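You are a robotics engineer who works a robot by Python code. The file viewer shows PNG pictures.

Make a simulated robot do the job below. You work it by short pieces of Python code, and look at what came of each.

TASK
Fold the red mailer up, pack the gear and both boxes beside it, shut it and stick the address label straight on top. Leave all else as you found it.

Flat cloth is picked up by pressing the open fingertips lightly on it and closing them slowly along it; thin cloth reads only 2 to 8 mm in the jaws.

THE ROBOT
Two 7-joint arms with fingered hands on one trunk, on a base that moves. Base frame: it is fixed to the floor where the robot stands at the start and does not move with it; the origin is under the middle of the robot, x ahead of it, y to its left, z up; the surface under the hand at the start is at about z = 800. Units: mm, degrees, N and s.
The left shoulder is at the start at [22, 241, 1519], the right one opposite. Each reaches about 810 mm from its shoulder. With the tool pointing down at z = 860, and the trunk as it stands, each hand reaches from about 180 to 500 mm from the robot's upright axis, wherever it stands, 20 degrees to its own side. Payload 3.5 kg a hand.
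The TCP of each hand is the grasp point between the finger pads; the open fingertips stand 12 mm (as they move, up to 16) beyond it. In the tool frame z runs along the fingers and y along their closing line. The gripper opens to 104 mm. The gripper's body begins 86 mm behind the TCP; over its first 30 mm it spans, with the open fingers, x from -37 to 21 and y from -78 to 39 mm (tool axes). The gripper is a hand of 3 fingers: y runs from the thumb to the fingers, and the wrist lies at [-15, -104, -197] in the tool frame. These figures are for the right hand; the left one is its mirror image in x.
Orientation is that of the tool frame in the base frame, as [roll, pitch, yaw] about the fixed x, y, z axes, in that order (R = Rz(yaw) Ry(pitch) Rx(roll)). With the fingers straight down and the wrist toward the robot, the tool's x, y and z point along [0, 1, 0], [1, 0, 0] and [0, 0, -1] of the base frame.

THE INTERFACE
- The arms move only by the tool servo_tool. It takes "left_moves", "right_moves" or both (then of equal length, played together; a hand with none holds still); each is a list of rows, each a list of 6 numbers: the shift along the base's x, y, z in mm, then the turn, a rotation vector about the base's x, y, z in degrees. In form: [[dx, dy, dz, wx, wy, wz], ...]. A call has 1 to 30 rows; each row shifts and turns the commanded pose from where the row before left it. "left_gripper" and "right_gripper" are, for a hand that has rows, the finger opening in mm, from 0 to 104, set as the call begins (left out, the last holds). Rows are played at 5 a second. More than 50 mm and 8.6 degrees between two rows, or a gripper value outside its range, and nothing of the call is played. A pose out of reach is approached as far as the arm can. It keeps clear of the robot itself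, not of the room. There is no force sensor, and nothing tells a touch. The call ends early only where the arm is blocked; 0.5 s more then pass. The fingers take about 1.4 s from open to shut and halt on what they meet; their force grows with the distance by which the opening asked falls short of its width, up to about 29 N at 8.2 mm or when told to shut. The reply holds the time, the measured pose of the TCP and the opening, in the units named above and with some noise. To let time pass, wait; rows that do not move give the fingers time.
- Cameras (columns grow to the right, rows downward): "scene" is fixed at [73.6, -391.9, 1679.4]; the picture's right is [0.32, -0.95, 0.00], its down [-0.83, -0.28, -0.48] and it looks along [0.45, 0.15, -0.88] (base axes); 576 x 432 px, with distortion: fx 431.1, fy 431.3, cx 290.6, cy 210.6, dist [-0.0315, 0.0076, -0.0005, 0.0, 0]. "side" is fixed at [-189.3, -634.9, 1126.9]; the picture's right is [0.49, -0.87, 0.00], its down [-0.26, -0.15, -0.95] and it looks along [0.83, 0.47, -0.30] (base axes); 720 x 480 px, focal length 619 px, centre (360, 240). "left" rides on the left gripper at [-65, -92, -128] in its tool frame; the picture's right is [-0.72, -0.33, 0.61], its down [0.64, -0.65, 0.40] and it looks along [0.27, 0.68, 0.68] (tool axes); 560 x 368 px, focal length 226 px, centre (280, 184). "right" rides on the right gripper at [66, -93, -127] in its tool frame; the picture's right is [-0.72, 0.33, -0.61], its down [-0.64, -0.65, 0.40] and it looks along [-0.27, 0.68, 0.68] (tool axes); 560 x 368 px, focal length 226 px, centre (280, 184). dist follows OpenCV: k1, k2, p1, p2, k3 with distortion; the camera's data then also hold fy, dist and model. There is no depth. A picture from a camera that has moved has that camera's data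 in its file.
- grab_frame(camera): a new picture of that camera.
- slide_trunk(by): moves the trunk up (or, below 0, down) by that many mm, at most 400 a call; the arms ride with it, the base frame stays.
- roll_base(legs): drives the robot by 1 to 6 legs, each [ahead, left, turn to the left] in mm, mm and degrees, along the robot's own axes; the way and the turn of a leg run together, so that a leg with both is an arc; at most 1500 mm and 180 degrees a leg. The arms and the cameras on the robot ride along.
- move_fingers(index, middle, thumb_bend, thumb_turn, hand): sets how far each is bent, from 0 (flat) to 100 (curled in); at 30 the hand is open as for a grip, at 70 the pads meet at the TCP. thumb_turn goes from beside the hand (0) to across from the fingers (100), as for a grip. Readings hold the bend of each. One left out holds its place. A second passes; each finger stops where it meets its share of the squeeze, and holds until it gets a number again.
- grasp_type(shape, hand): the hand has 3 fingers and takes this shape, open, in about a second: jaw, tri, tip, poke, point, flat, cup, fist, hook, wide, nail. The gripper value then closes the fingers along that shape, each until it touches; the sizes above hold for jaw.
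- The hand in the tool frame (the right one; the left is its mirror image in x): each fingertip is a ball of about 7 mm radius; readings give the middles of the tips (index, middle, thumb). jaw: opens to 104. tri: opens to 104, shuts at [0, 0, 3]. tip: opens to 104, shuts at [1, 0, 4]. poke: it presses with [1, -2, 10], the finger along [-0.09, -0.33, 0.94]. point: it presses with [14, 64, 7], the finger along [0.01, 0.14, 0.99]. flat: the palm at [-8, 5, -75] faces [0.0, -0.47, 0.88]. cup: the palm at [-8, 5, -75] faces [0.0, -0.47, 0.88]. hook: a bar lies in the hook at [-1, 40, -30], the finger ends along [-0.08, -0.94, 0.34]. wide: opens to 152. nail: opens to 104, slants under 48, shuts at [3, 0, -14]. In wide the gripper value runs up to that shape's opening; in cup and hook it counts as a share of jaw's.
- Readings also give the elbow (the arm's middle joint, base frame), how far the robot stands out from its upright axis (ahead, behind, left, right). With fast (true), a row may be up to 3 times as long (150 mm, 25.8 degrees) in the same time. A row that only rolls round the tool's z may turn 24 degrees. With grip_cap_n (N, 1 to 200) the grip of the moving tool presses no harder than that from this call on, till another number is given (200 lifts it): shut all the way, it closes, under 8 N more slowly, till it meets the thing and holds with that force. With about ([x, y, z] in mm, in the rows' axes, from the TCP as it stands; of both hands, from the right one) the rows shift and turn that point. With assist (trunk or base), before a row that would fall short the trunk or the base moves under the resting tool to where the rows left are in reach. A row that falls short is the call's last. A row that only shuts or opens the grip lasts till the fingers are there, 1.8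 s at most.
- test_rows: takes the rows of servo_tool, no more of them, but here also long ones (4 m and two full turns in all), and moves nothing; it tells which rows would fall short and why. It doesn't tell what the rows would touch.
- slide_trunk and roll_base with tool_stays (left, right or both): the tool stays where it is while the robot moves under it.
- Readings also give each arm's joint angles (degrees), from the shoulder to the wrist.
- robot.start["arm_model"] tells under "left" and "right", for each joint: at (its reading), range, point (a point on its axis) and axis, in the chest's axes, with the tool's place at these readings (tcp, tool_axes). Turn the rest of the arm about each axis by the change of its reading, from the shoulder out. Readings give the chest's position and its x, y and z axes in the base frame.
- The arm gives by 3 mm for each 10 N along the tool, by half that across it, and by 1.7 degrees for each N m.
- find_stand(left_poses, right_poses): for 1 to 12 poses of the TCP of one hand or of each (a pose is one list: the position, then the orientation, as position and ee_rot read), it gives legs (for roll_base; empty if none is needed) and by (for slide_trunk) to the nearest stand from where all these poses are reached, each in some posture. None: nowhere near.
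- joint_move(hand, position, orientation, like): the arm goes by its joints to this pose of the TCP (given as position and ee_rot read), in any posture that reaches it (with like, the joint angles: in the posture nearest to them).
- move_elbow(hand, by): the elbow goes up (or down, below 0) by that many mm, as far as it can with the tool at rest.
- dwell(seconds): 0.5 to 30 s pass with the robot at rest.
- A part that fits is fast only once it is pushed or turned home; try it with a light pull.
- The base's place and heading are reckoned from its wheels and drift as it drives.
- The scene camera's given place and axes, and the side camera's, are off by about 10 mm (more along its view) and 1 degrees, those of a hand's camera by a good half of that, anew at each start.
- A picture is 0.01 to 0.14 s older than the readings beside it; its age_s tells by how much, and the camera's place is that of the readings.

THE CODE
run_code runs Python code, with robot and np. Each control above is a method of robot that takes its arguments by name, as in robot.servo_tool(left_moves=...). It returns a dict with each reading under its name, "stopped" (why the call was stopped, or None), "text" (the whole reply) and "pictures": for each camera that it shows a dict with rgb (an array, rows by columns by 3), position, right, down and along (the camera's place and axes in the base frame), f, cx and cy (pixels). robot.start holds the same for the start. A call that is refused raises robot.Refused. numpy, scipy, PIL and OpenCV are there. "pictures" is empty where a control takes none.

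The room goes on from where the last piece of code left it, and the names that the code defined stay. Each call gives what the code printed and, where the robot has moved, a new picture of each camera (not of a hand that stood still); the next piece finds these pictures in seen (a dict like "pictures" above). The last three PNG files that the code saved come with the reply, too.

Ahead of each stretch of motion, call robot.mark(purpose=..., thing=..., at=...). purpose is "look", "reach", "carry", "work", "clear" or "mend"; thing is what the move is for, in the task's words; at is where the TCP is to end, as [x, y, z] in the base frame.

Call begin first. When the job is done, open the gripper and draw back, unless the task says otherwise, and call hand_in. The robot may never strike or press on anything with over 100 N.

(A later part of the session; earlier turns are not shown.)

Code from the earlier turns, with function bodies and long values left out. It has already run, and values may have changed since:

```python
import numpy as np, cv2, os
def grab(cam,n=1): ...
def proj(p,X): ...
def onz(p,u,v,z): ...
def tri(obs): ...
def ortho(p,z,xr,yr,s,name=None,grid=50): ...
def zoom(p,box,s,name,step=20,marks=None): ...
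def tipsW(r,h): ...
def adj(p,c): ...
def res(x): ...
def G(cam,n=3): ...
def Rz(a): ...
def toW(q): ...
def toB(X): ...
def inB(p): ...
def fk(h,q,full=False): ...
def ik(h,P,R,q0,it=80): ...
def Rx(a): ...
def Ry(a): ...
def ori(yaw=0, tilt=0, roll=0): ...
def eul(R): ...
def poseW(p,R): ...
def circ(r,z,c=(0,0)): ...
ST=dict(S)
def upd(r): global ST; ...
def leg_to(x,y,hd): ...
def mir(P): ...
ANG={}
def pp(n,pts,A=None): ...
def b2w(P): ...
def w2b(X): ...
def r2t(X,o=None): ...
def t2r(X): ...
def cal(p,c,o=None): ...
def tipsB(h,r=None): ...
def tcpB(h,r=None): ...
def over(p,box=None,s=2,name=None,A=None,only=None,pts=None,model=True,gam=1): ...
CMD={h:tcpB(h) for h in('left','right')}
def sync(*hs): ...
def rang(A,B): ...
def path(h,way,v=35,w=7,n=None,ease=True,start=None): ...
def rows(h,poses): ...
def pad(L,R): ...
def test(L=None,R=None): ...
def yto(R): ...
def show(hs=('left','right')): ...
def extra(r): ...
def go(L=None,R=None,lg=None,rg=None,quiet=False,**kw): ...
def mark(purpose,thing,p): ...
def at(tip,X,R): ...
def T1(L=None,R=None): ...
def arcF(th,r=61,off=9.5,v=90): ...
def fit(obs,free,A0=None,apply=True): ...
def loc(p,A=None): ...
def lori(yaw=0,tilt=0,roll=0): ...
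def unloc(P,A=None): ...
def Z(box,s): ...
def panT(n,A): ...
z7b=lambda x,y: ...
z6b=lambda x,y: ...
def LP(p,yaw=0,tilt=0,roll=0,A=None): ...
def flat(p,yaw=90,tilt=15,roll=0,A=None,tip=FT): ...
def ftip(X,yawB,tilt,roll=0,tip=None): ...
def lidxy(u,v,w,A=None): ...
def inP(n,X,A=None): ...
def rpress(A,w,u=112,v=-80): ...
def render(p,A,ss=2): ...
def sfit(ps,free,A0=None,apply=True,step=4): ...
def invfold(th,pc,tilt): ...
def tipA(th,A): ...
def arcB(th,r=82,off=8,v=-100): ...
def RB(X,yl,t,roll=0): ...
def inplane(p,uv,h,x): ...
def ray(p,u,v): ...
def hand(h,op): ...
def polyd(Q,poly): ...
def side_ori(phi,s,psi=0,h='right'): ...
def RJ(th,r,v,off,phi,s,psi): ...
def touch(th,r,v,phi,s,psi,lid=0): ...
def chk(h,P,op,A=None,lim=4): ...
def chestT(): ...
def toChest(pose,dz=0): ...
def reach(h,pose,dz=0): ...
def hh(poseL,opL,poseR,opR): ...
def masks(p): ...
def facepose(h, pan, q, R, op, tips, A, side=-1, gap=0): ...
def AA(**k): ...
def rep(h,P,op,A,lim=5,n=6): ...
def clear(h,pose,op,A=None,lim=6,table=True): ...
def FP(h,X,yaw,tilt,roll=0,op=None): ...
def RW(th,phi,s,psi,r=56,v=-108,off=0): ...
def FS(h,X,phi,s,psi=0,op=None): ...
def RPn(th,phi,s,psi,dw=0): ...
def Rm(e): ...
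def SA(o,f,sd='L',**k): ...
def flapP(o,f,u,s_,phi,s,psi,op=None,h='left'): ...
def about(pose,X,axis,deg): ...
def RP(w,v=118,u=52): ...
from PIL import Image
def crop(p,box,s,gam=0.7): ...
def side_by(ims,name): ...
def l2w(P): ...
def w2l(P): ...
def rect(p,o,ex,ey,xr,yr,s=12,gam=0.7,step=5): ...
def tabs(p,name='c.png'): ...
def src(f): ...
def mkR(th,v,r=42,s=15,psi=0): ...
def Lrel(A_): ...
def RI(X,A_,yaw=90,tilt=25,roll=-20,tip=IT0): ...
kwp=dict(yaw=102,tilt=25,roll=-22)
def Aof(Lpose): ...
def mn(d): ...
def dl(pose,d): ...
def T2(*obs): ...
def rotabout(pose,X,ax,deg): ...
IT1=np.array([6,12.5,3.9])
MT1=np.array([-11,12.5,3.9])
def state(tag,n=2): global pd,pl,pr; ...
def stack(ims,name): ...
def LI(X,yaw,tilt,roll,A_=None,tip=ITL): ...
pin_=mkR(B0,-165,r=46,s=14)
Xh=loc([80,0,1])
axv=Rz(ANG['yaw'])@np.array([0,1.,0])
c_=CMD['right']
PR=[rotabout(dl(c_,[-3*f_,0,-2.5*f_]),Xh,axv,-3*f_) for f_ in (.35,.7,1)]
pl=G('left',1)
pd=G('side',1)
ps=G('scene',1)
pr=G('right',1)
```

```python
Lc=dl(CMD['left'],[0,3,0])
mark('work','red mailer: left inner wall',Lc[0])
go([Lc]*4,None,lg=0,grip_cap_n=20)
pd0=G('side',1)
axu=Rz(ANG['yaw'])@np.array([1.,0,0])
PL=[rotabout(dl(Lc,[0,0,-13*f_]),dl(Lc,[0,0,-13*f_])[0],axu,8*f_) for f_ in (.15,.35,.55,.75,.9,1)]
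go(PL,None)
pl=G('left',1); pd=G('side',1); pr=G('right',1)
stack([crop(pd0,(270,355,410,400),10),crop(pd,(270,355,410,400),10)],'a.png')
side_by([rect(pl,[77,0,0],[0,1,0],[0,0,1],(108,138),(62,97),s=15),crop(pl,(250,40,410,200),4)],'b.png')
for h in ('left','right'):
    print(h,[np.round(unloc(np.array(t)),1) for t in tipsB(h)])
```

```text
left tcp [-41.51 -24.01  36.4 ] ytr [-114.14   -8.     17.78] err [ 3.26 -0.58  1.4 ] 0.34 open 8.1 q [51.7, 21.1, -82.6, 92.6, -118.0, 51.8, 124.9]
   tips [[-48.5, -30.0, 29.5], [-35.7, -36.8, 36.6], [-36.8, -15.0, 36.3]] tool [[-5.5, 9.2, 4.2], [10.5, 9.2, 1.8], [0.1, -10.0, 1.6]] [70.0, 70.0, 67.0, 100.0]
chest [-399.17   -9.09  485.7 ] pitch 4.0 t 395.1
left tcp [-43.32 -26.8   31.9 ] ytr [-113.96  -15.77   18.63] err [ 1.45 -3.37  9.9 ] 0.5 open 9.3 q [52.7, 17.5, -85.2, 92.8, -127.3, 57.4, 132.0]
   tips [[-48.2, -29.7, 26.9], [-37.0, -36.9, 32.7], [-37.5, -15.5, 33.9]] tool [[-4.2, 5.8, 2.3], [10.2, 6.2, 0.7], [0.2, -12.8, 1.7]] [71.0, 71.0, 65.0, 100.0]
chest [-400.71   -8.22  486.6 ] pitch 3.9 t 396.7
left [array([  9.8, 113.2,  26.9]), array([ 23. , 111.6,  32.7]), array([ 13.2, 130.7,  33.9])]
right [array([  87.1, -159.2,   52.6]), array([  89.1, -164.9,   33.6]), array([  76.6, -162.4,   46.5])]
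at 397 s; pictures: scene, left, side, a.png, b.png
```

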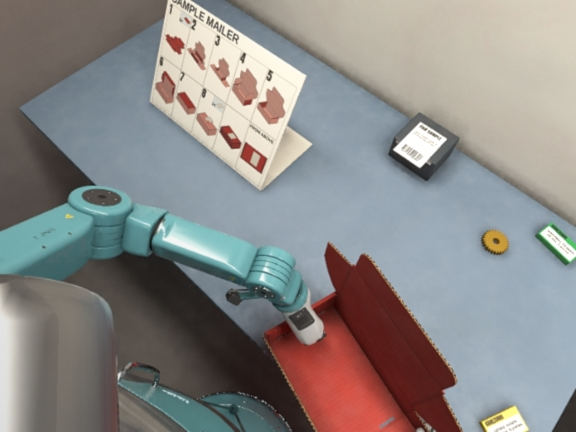

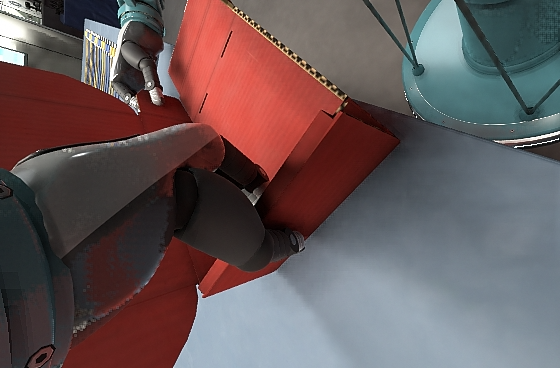

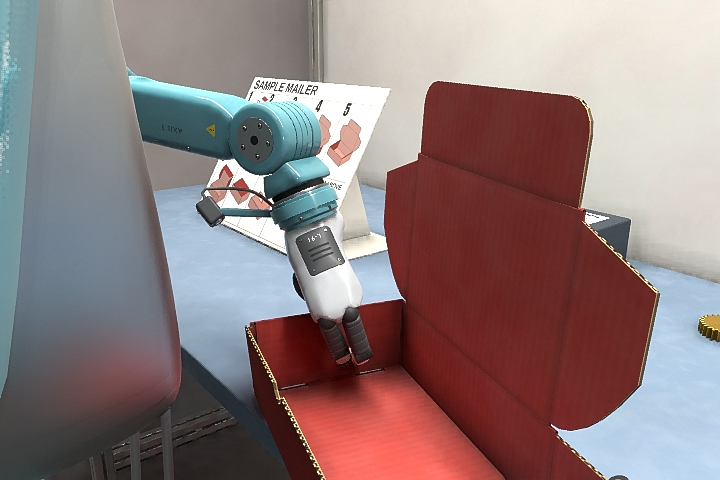

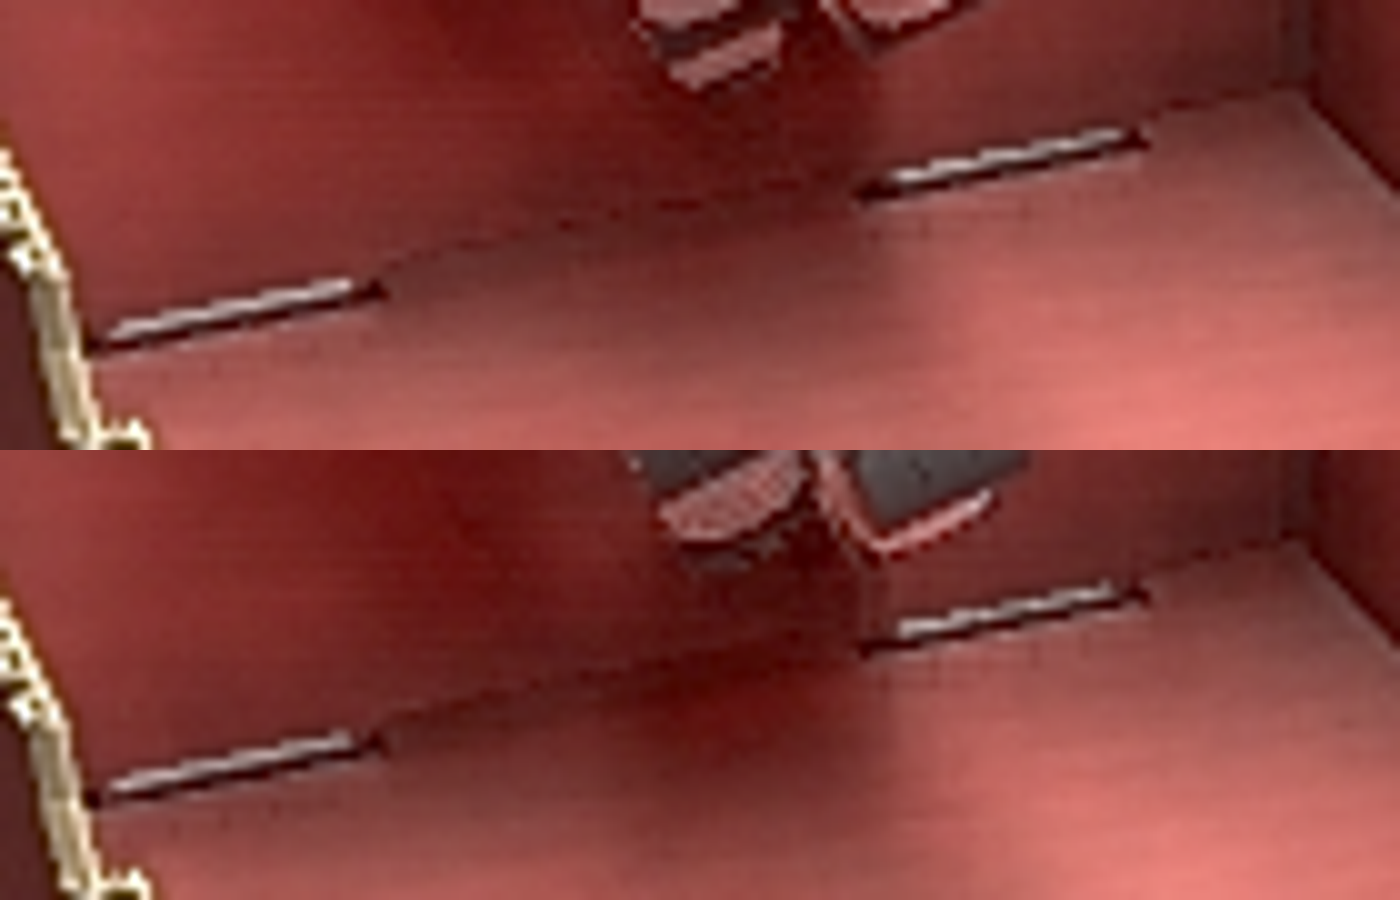

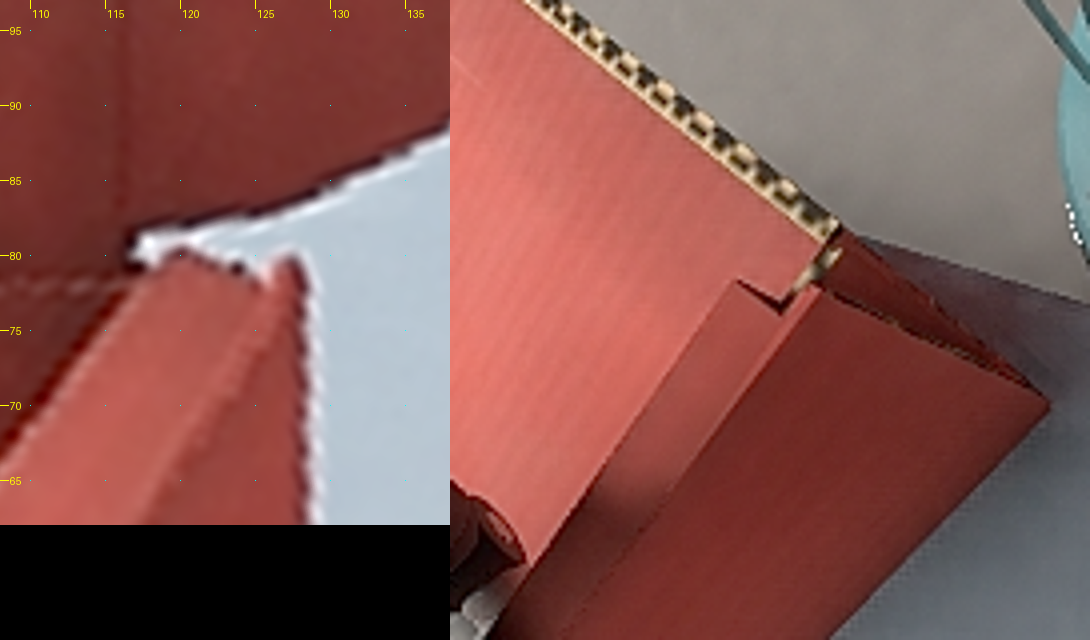

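```python
ANG['F']=85.5
Lu=dl(CMD['left'],[0,0,7])
PR0=path('right',[dl(CMD['right'],[0,-32,10]),dl(CMD['right'],[-6,-64,26])],v=25,w=7,ease=False)
pre=RI([-101,115,64],ANG,tip=MT1,**kwp)
PR=path('right',[(loc([20,-205,100]),side_ori(95,50,5)),LP([-35,-50,112],88,25,-10),RI([-100,80,108],ANG,tip=MT1,**kwp),RI([-106,110,80],ANG,tip=MT1,**kwp),pre],v=40,w=7.8,start=PR0[-1])
push=RI([-83,115,63],ANG,tip=MT1,**kwp)
PP=path('right',[push],v=5,w=4,start=pre)
hov=RI([-64,115.5,89],ANG,tip=IT1,**kwp)
PH=path('right',[dl(push,[-9,0,5]),RI([-102,113,106],ANG,tip=IT1,**kwp),RI([-74,115,108],ANG,tip=IT1,**kwp),hov],v=18,w=5,start=push)
t_=T1(None,PR0+PR); print(len(PR0),len(PR),t_)
c1=[mn(clear('right',p_,10,ANG,lim=8)) for p_ in PR[1::2]+PR[-1:]]; print(c1)
Lact=(np.array(tcpB('left')[0]),CMD['left'][1]) if isinstance(tcpB('left'),tuple) else (np.array(tcpB('left')),CMD['left'][1])
print([hh(Lact,10,p_,10) for p_ in PH[3:]+[dl(hov,[0,3,-7])]])
```

```text
3 24 every row is in reach
[None, None, None, None, None, None, None, None, None, None, None, ('mT-F', 7.5), ('mT-F', 7.5)]
[('cam/m', 39.3), ('palm/m', 28.6), ('palm/m', 12.9), ('palm/m', 8.0), ('palm/m', 8.1), ('palm/m', 9.9)]
at 397 s; pictures: scene, side
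```

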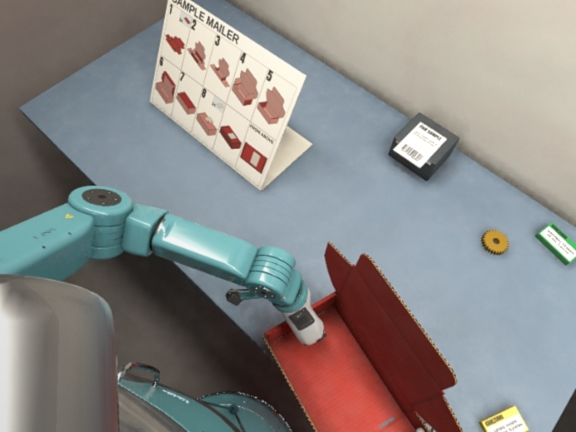

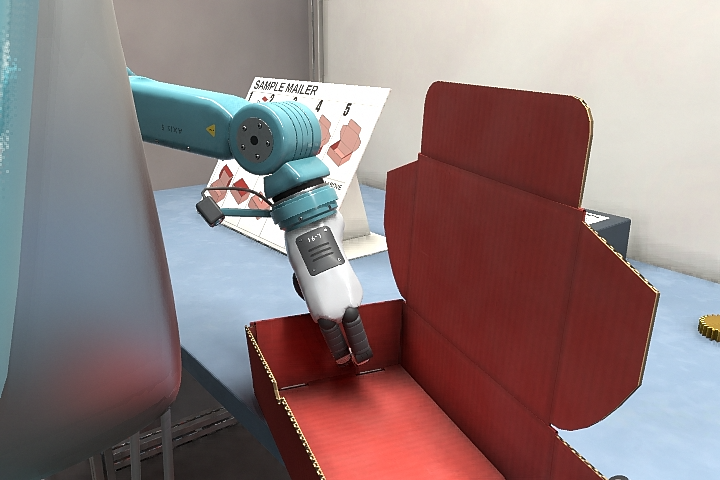

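```python
c_=CMD['left']
PL=[dl(c_,[0,4*f_,-3*f_]) for f_ in (.3,.6,.85,1)]
mark('work','red mailer: left inner wall',PL[-1][0])
pd0=pd
go(PL,None)
pl=G('left',1); pd=G('side',1); pr=G('right',1)
stack([crop(pd0,(270,355,410,400),10),crop(pd,(270,355,410,400),10)],'a.png')
side_by([rect(pl,[77,0,0],[0,1,0],[0,0,1],(108,138),(62,97),s=15),crop(pl,(250,40,410,200),4)],'b.png')
for h in ('left','right'):
    print(h,[np.round(unloc(np.array(t)),1) for t in tipsB(h)])
```

```text
left tcp [-43.77 -25.78  31.3 ] ytr [-114.21  -15.47   18.81] err [-0.76 -5.94 12.3 ] 0.76 open 9.2 q [52.6, 17.7, -85.1, 92.7, -127.0, 56.9, 131.4]
   tips [[-48.6, -28.7, 26.3], [-37.5, -35.9, 32.2], [-37.5, -16.1, 32.8]] tool [[-4.2, 5.8, 2.3], [10.2, 6.2, 0.7], [1.1, -11.4, 2.1]] [71.0, 71.0, 65.0, 100.0]
chest [-401.13   -8.63  486.6 ] pitch 3.9 t 397.7
left [array([  9. , 113.9,  26.3]), array([ 22.2, 112.3,  32.2]), array([ 13.4, 130.1,  32.8])]
right [array([  86.8, -159.3,   52.8]), array([  88.8, -163.4,   34.6]), array([  75.9, -163.6,   45.1])]
at 398 s; pictures: scene, side, a.png, b.png
```

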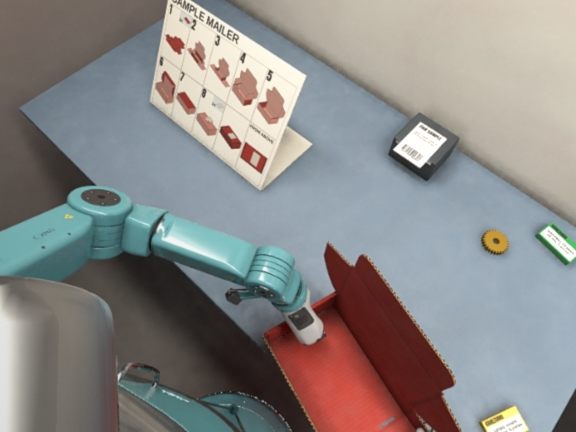

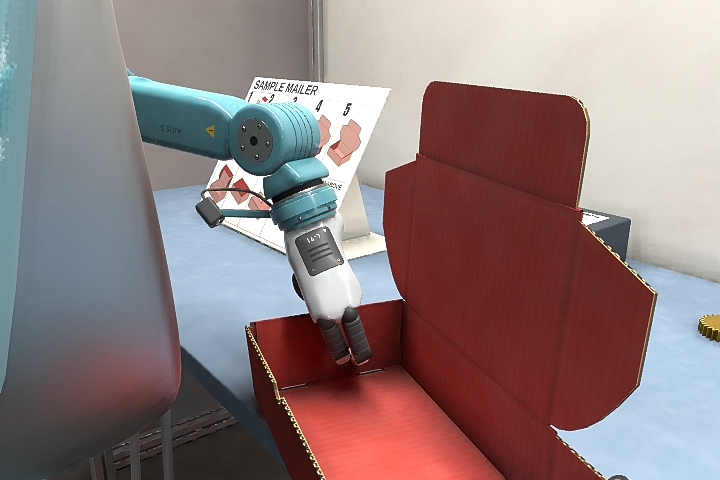

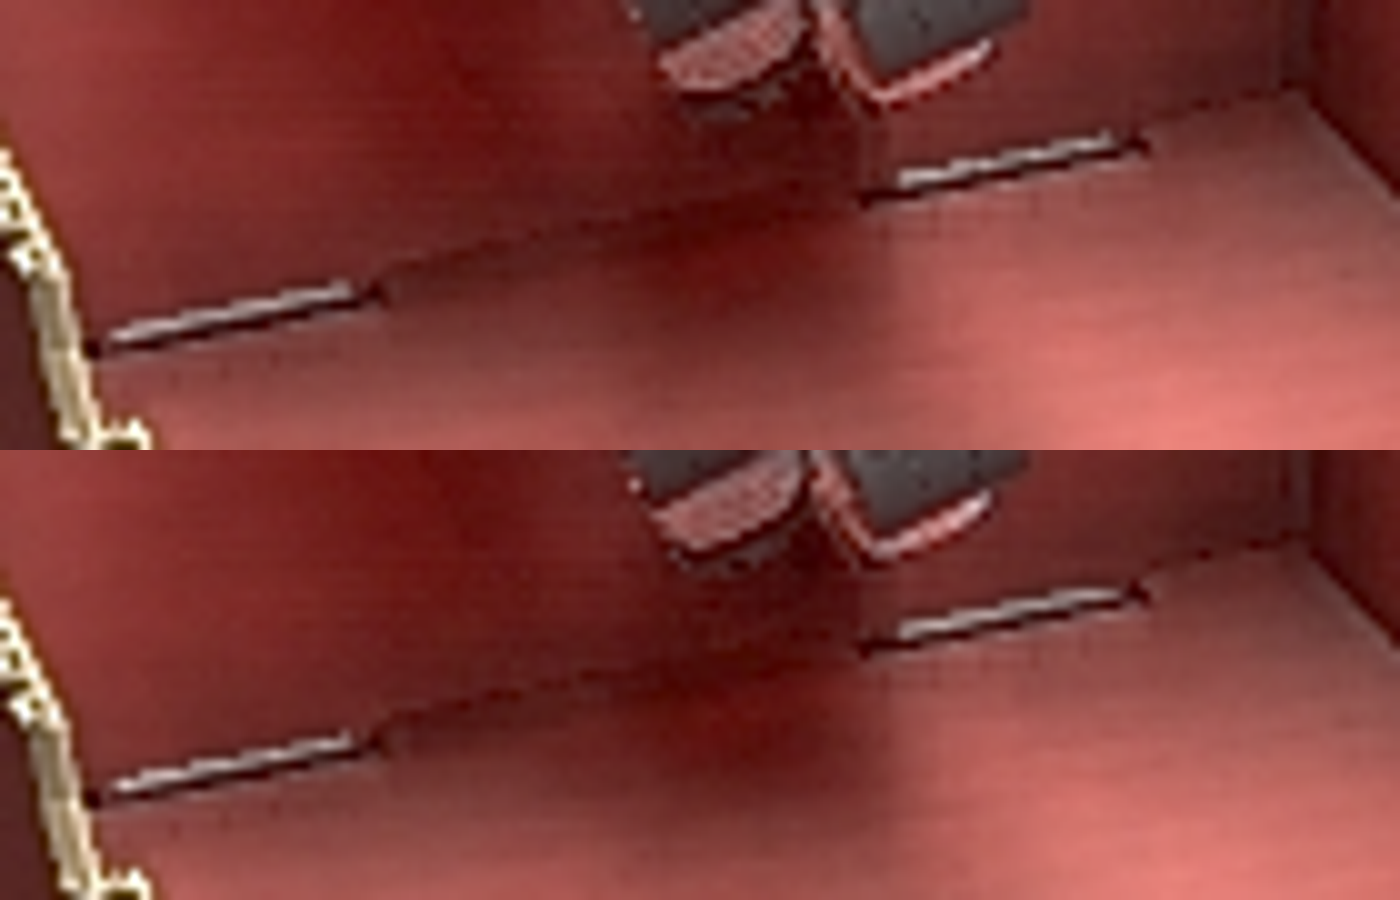

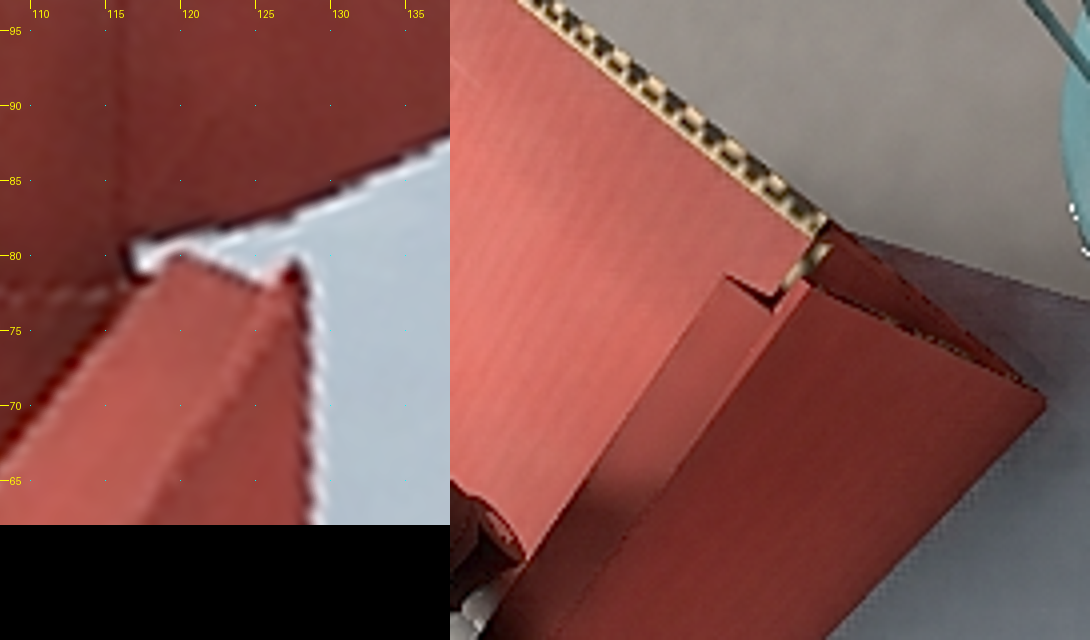

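```python
Lu=dl(CMD['left'],[0,-5,9])
mark('clear','red mailer: back wall',PR0[-1][0]); go([CMD['left']]+path('left',[Lu],n=3),[CMD['right']]+PR0,rg=28,quiet=True)
mark('reach','red mailer: front wall',pre[0]); go(None,PR,rg=10,quiet=True)
mark('work','red mailer: front wall',push[0]); go(None,PP,quiet=True)
mark('reach','red mailer: left inner wall top',hov[0]); go(None,PH); show(('left',))
pl=G('left',1); pr=G('right',1)
over(pl,box=(260,60,380,180),s=8,name='a.png',gam=.6,model=False); over(pr,box=(220,170,320,270),s=9,name='b.png',gam=.6,model=False)
for h in ('left','right'):
    print(h,[np.round(unloc(np.array(t)),1) for t in tipsB(h)])
```

```text
right tcp [-113.46   -6.28   88.2 ] ytr [ 76.12  24.88 -22.15] err [-0.6   3.31 -0.83] 0.2 open 9.5 q [-14.1, 15.6, -29.7, 123.2, 36.3, -40.9, -57.6]
   tips [[-113.8, 7.4, 88.9], [-99.8, 1.1, 93.1], [-114.8, -16.8, 80.7]] tool [[5.2, 12.3, 3.2], [-10.7, 11.5, 4.3], [-0.2, -12.7, 2.7]] [66.0, 66.0, 66.0, 100.0]
chest [-399.36   -6.98  485.6 ] pitch 4.0 t 409.5
left tcp [-43.33 -27.21  32.  ] ytr [-114.08  -15.81   18.21] err [ 1.88 -2.88  4.  ] 0.31 open 9.0 q [53.7, 17.7, -86.1, 93.2, -126.7, 57.2, 132.7]
   tips [[-48.1, -30.8, 26.0], [-37.0, -37.3, 32.7], [-37.1, -17.5, 33.5]] tool [[-4.1, 6.7, 3.2], [10.2, 6.2, 0.7], [1.1, -11.4, 2.1]] [71.0, 71.0, 65.0, 100.0]
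chest [-399.36   -6.98  485.6 ] pitch 4.0 t 409.5
left [array([ 10.4, 112.2,  26. ]), array([ 23.2, 111.2,  32.7]), array([ 14.4, 129. ,  33.5])]
right [array([-65.4, 117.7,  88.9]), array([-50. , 118.2,  93.1]), array([-55.7,  95.5,  80.7])]
at 410 s; pictures: scene, right, side, a.png, b.png
```

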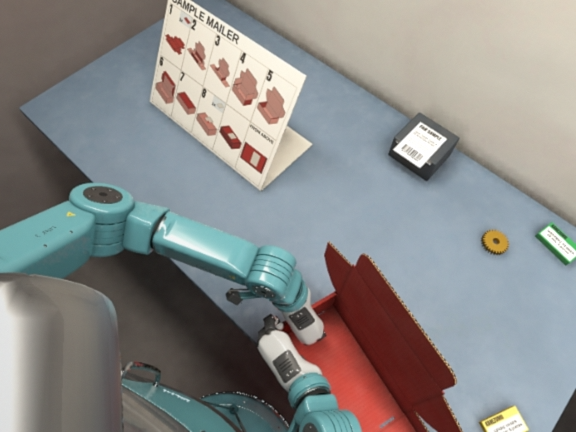

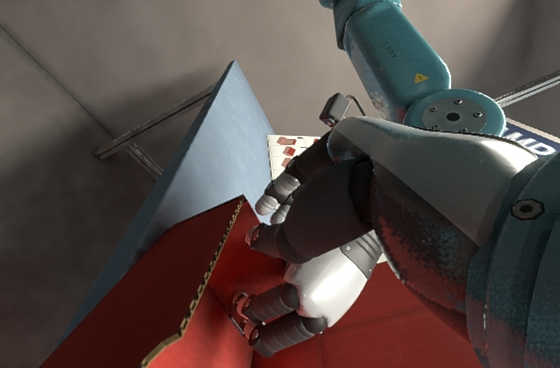

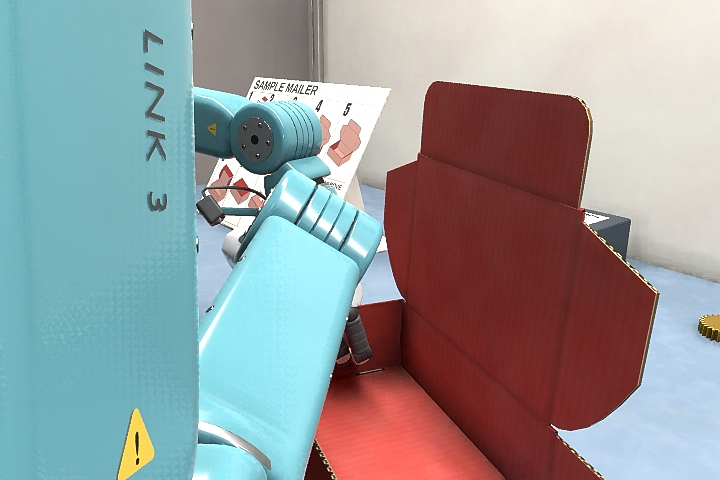

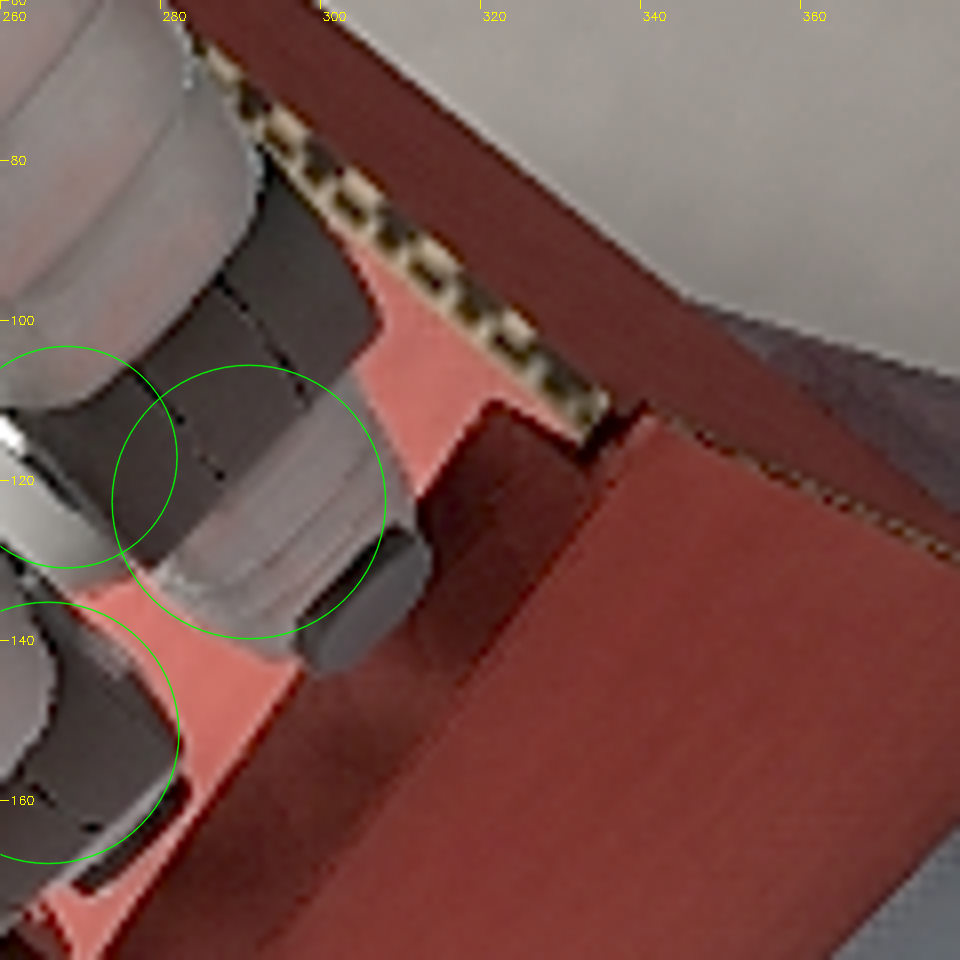

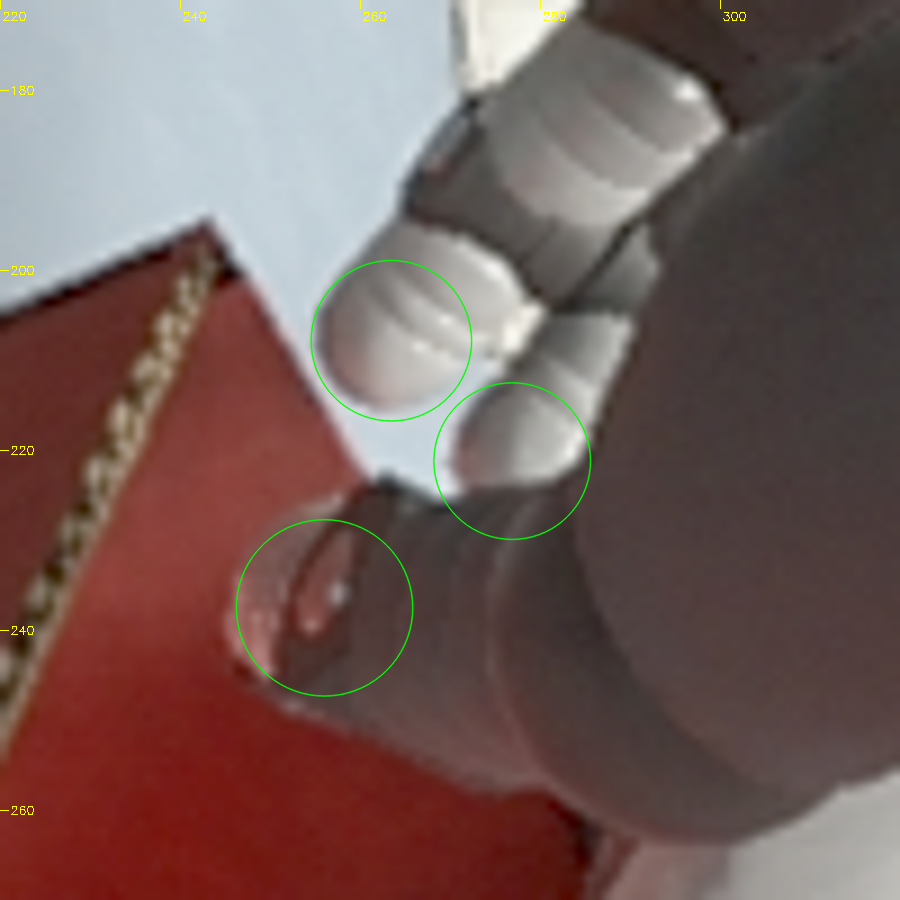

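```python
X_,e_=tri([(pl,321.8,109.8),(pr,247,200.6)]); cn=w2l(X_); ti=unloc(np.array(tipsB('right')[0])); print(np.round(cn,1),e_,np.round(ti,1))
dv_=np.clip(cn[1]-4-ti[1],-5,2); c_=CMD['right']
PR=path('right',[dl(c_,[1,dv_,-2.5]),dl(c_,[1,dv_+1,cn[2]-7.5-ti[2]])],v=4,w=4)
mark('work','red mailer: left inner wall top',PR[-1][0])
go(None,PR)
def state2(tag,n=1):
    global pl,pd,pr
    pl=G('left',n); pd=G('side',n); pr=G('right',n)
    print(tag,'R',[np.round(unloc(np.array(t)),1) for t in tipsB('right')][0],'L',[np.round(unloc(np.array(t)),1) for t in tipsB('left')],ST['left_opening'],ST['clock'])
    a=crop(pd,(345,350,415,385),10); b=crop(pl,(290,90,360,160),5,.6); c=rect(pl,[77,0,0],[0,1,0],[0,0,1],(110,134),(66,90),s=14)
    o=Image.new('RGB',(a.width+b.width+c.width,350)); o.paste(a,(0,0)); o.paste(b,(a.width,0)); o.paste(c,(a.width+b.width,0)); return o
i0=state2('press')
upd(robot.servo_tool(left_moves=[[0]*6],grip_cap_n=10)); i1=state2('cap10')
stack([i0,i1],'a.png'); show()
```

```text
[-75.5 119.8  79.3] [array([ 0.2, -0.2]), array([0.1, 0.1])] [-65.4 117.7  88.9]
right tcp [-111.62   -8.     81.6 ] ytr [ 76.04  26.38 -22.33] err [0.75 2.86 9.65] 1.41 open 10.5 q [-13.8, 17.0, -30.3, 121.2, 39.0, -37.1, -59.1]
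   tips [[-111.6, 9.3, 83.1], [-98.2, -0.6, 86.2], [-112.9, -18.3, 73.8]] tool [[6.2, 15.7, 4.1], [-10.2, 11.4, 4.8], [-0.2, -12.7, 2.7]] [63.0, 67.0, 66.0, 100.0]
chest [-399.7    -9.01  485.1 ] pitch 4.0 t 411.2
press R [-64.3 120.4  83.1] L [array([ 10.3, 112.3,  25.8]), array([ 23.2, 111.3,  32.5]), array([ 14.4, 129.1,  33.3])] 8.9 411.2
cap10 R [-63.6 121.1  82.8] L [array([  8.9, 111.6,  25.9]), array([ 24.8, 110.6,  31.9]), array([ 14.9, 130.5,  33.7])] 8.1 412.0
left tcp [-42.85 -27.51  32.2 ] ytr [-114.12  -15.9    18.32] err [ 2.36 -3.18  4.2 ] 0.22 open 8.1 q [53.7, 17.6, -86.1, 93.1, -126.8, 57.1, 132.7]
   tips [[-49.7, -30.7, 25.9], [-35.8, -38.5, 31.9], [-36.0, -16.3, 33.7]] tool [[-6.1, 7.2, 2.7], [10.9, 7.0, 1.8], [0.9, -12.9, 2.5]] [70.0, 70.0, 66.0, 100.0]
right tcp [-110.12   -6.52   83.1 ] ytr [ 76.04  26.49 -22.24] err [ 2.25  4.34 11.15] 1.51 open 10.4 q [-13.7, 16.9, -30.4, 121.2, 39.1, -37.0, -59.1]
   tips [[-110.6, 9.6, 82.8], [-96.0, 0.3, 90.0], [-111.4, -16.8, 75.3]] tool [[6.8, 13.8, 5.0], [-11.8, 12.0, 3.0], [-0.2, -12.7, 2.7]] [64.0, 66.0, 66.0, 100.0]
chest [-399.7    -9.01  485.1 ] pitch 4.0 t 412.0
at 412 s; pictures: scene, right, side, a.png
```

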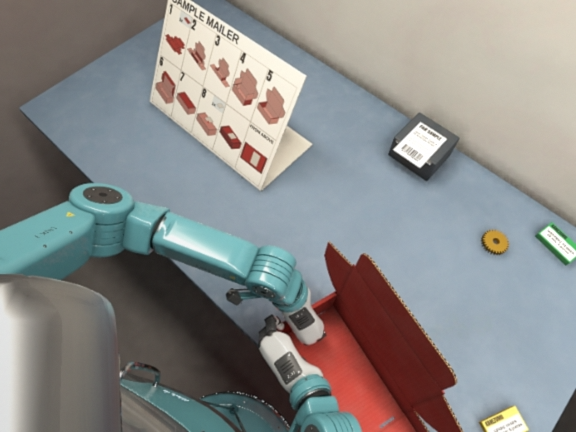

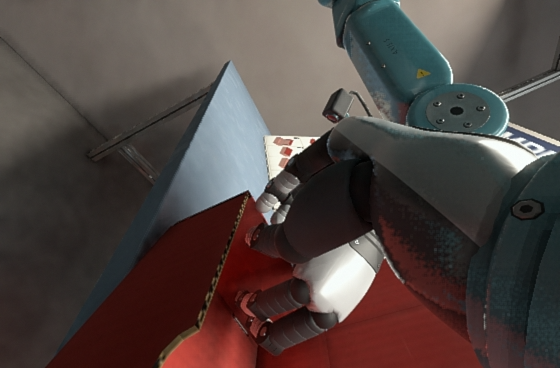

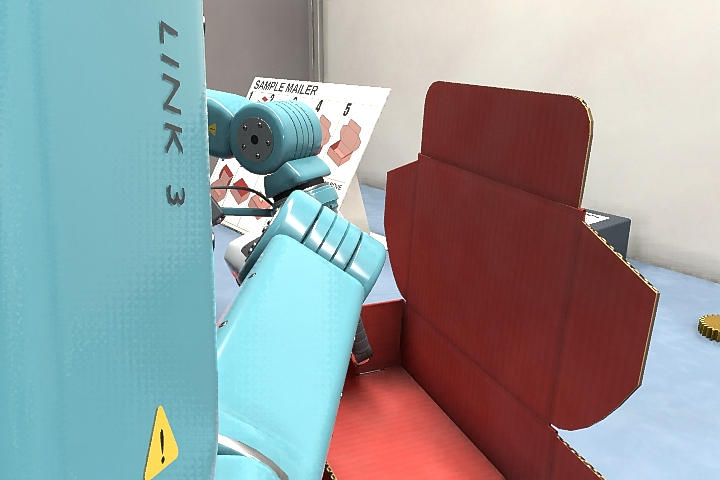

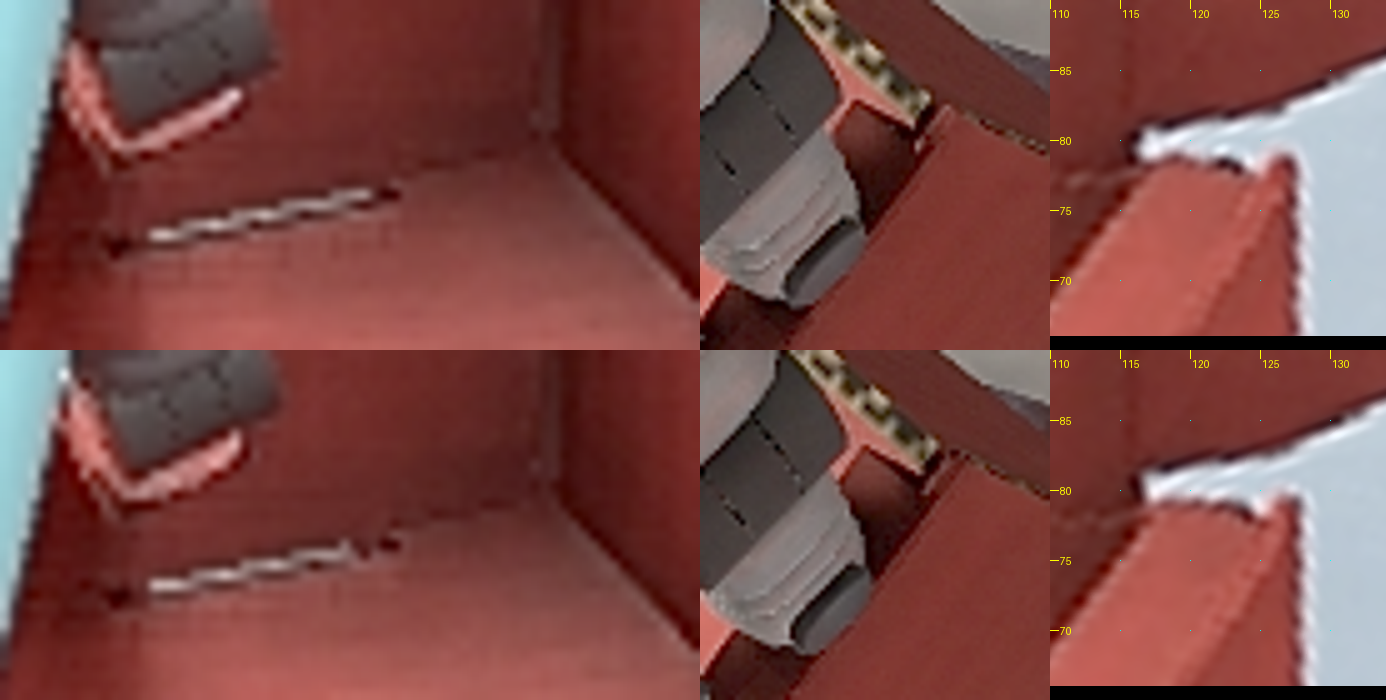

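```python
upd(robot.servo_tool(left_moves=[[0]*6],grip_cap_n=5)); i2=state2('cap5')
c_=CMD['right']
go(None,[dl(c_,[0,-1,-1.5]),dl(c_,[0,-2,-3])]); i3=state2('more')
stack([i1,i2,i3],'a.png')
```

```text
cap5 R [-63.2 121.9  83.4] L [array([  8.9, 111.8,  24.8]), array([ 24.8, 109.8,  31.2]), array([ 15. , 130.7,  32.8])] 8.7 412.7
right tcp [-110.51   -6.61   82.9 ] ytr [ 75.96  26.84 -22.43] err [ 2.74  6.04 13.95] 1.89 open 10.2 q [-13.8, 17.3, -30.5, 121.0, 39.7, -36.2, -59.4]
   tips [[-110.2, 9.6, 83.1], [-96.4, 0.1, 89.9], [-111.8, -16.8, 75.0]] tool [[6.0, 14.2, 5.1], [-11.8, 12.0, 3.0], [-0.2, -12.7, 2.7]] [64.0, 66.0, 66.0, 100.0]
chest [-399.77   -8.72  485.1 ] pitch 4.0 t 413.7
more R [-63.1 121.3  83.1] L [array([  8.9, 110.9,  24.9]), array([ 23.3, 109.9,  31.6]), array([ 14.9, 130.7,  33. ])] 7.7 413.7
at 414 s; pictures: scene, side, a.png
```

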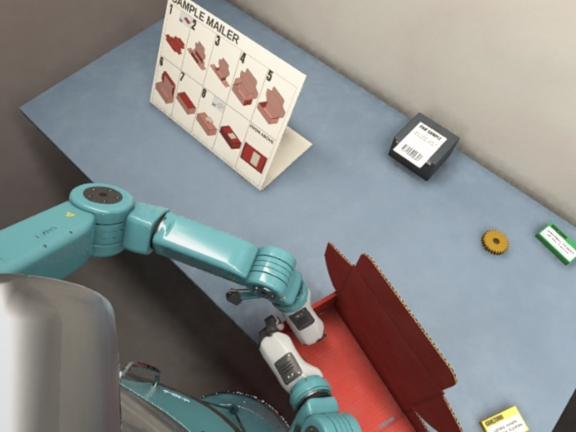

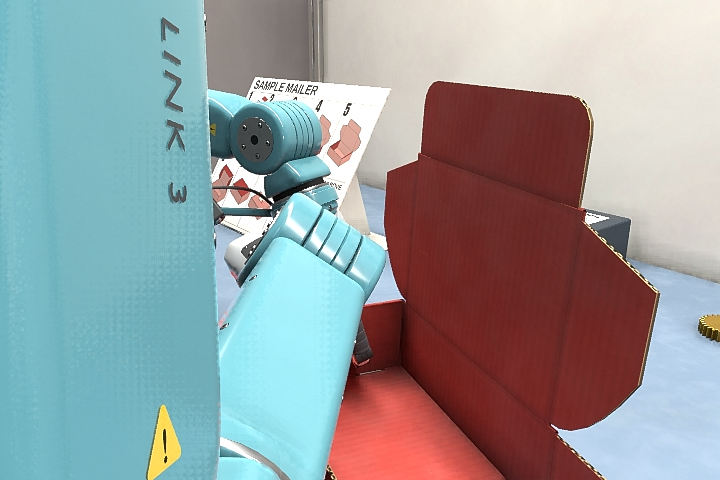

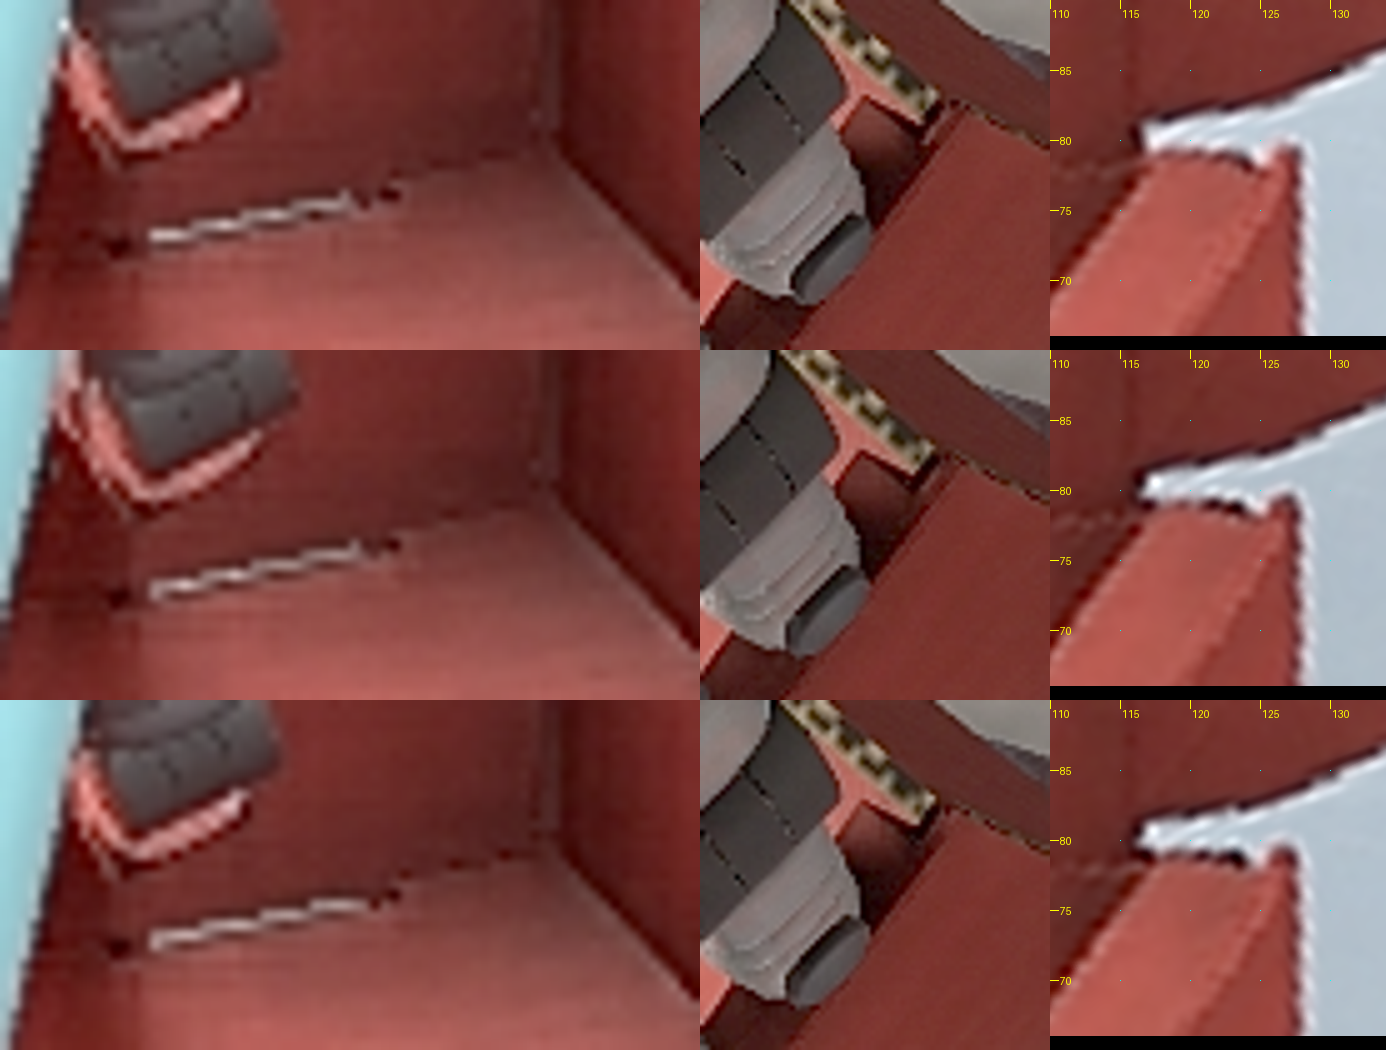

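```python
upd(robot.servo_tool(left_moves=[[0]*6],grip_cap_n=10))
c_=CMD['right']
PR=path('right',[dl(c_,[0,1.5,11]),dl(c_,[0,-1.5,17.5])],v=5,w=4)
mark('work','red mailer: left inner wall top',PR[-1][0])
go(None,PR); i4=state2('lifted')
stack([i3,i4],'c.png')
over(pl,box=(260,60,380,180),s=8,name='a.png',gam=.6,model=False); over(pr,box=(220,170,320,270),s=9,name='b.png',gam=.6,model=False)
```

```text
right tcp [-114.09  -12.38   87.  ] ytr [ 76.26  24.87 -22.26] err [-0.18  1.62  0.55] 0.33 open 8.8 q [-14.7, 16.2, -29.1, 123.2, 37.7, -40.4, -58.7]
   tips [[-116.4, -6.6, 84.8], [-100.0, -5.4, 93.6], [-115.4, -22.9, 79.5]] tool [[4.9, 3.7, 2.5], [-11.8, 12.0, 3.0], [-0.2, -12.7, 2.7]] [72.0, 66.0, 66.0, 100.0]
chest [-399.25   -9.21  485.4 ] pitch 4.0 t 415.8
lifted R [-61.6 104.   84.8] L [array([  9.8, 110. ,  24.1]), array([ 24.2, 110.8,  31. ]), array([ 13.3, 130. ,  32.8])] 8.5 415.8
at 416 s; pictures: scene, right, side, c.png, a.png, b.png
```

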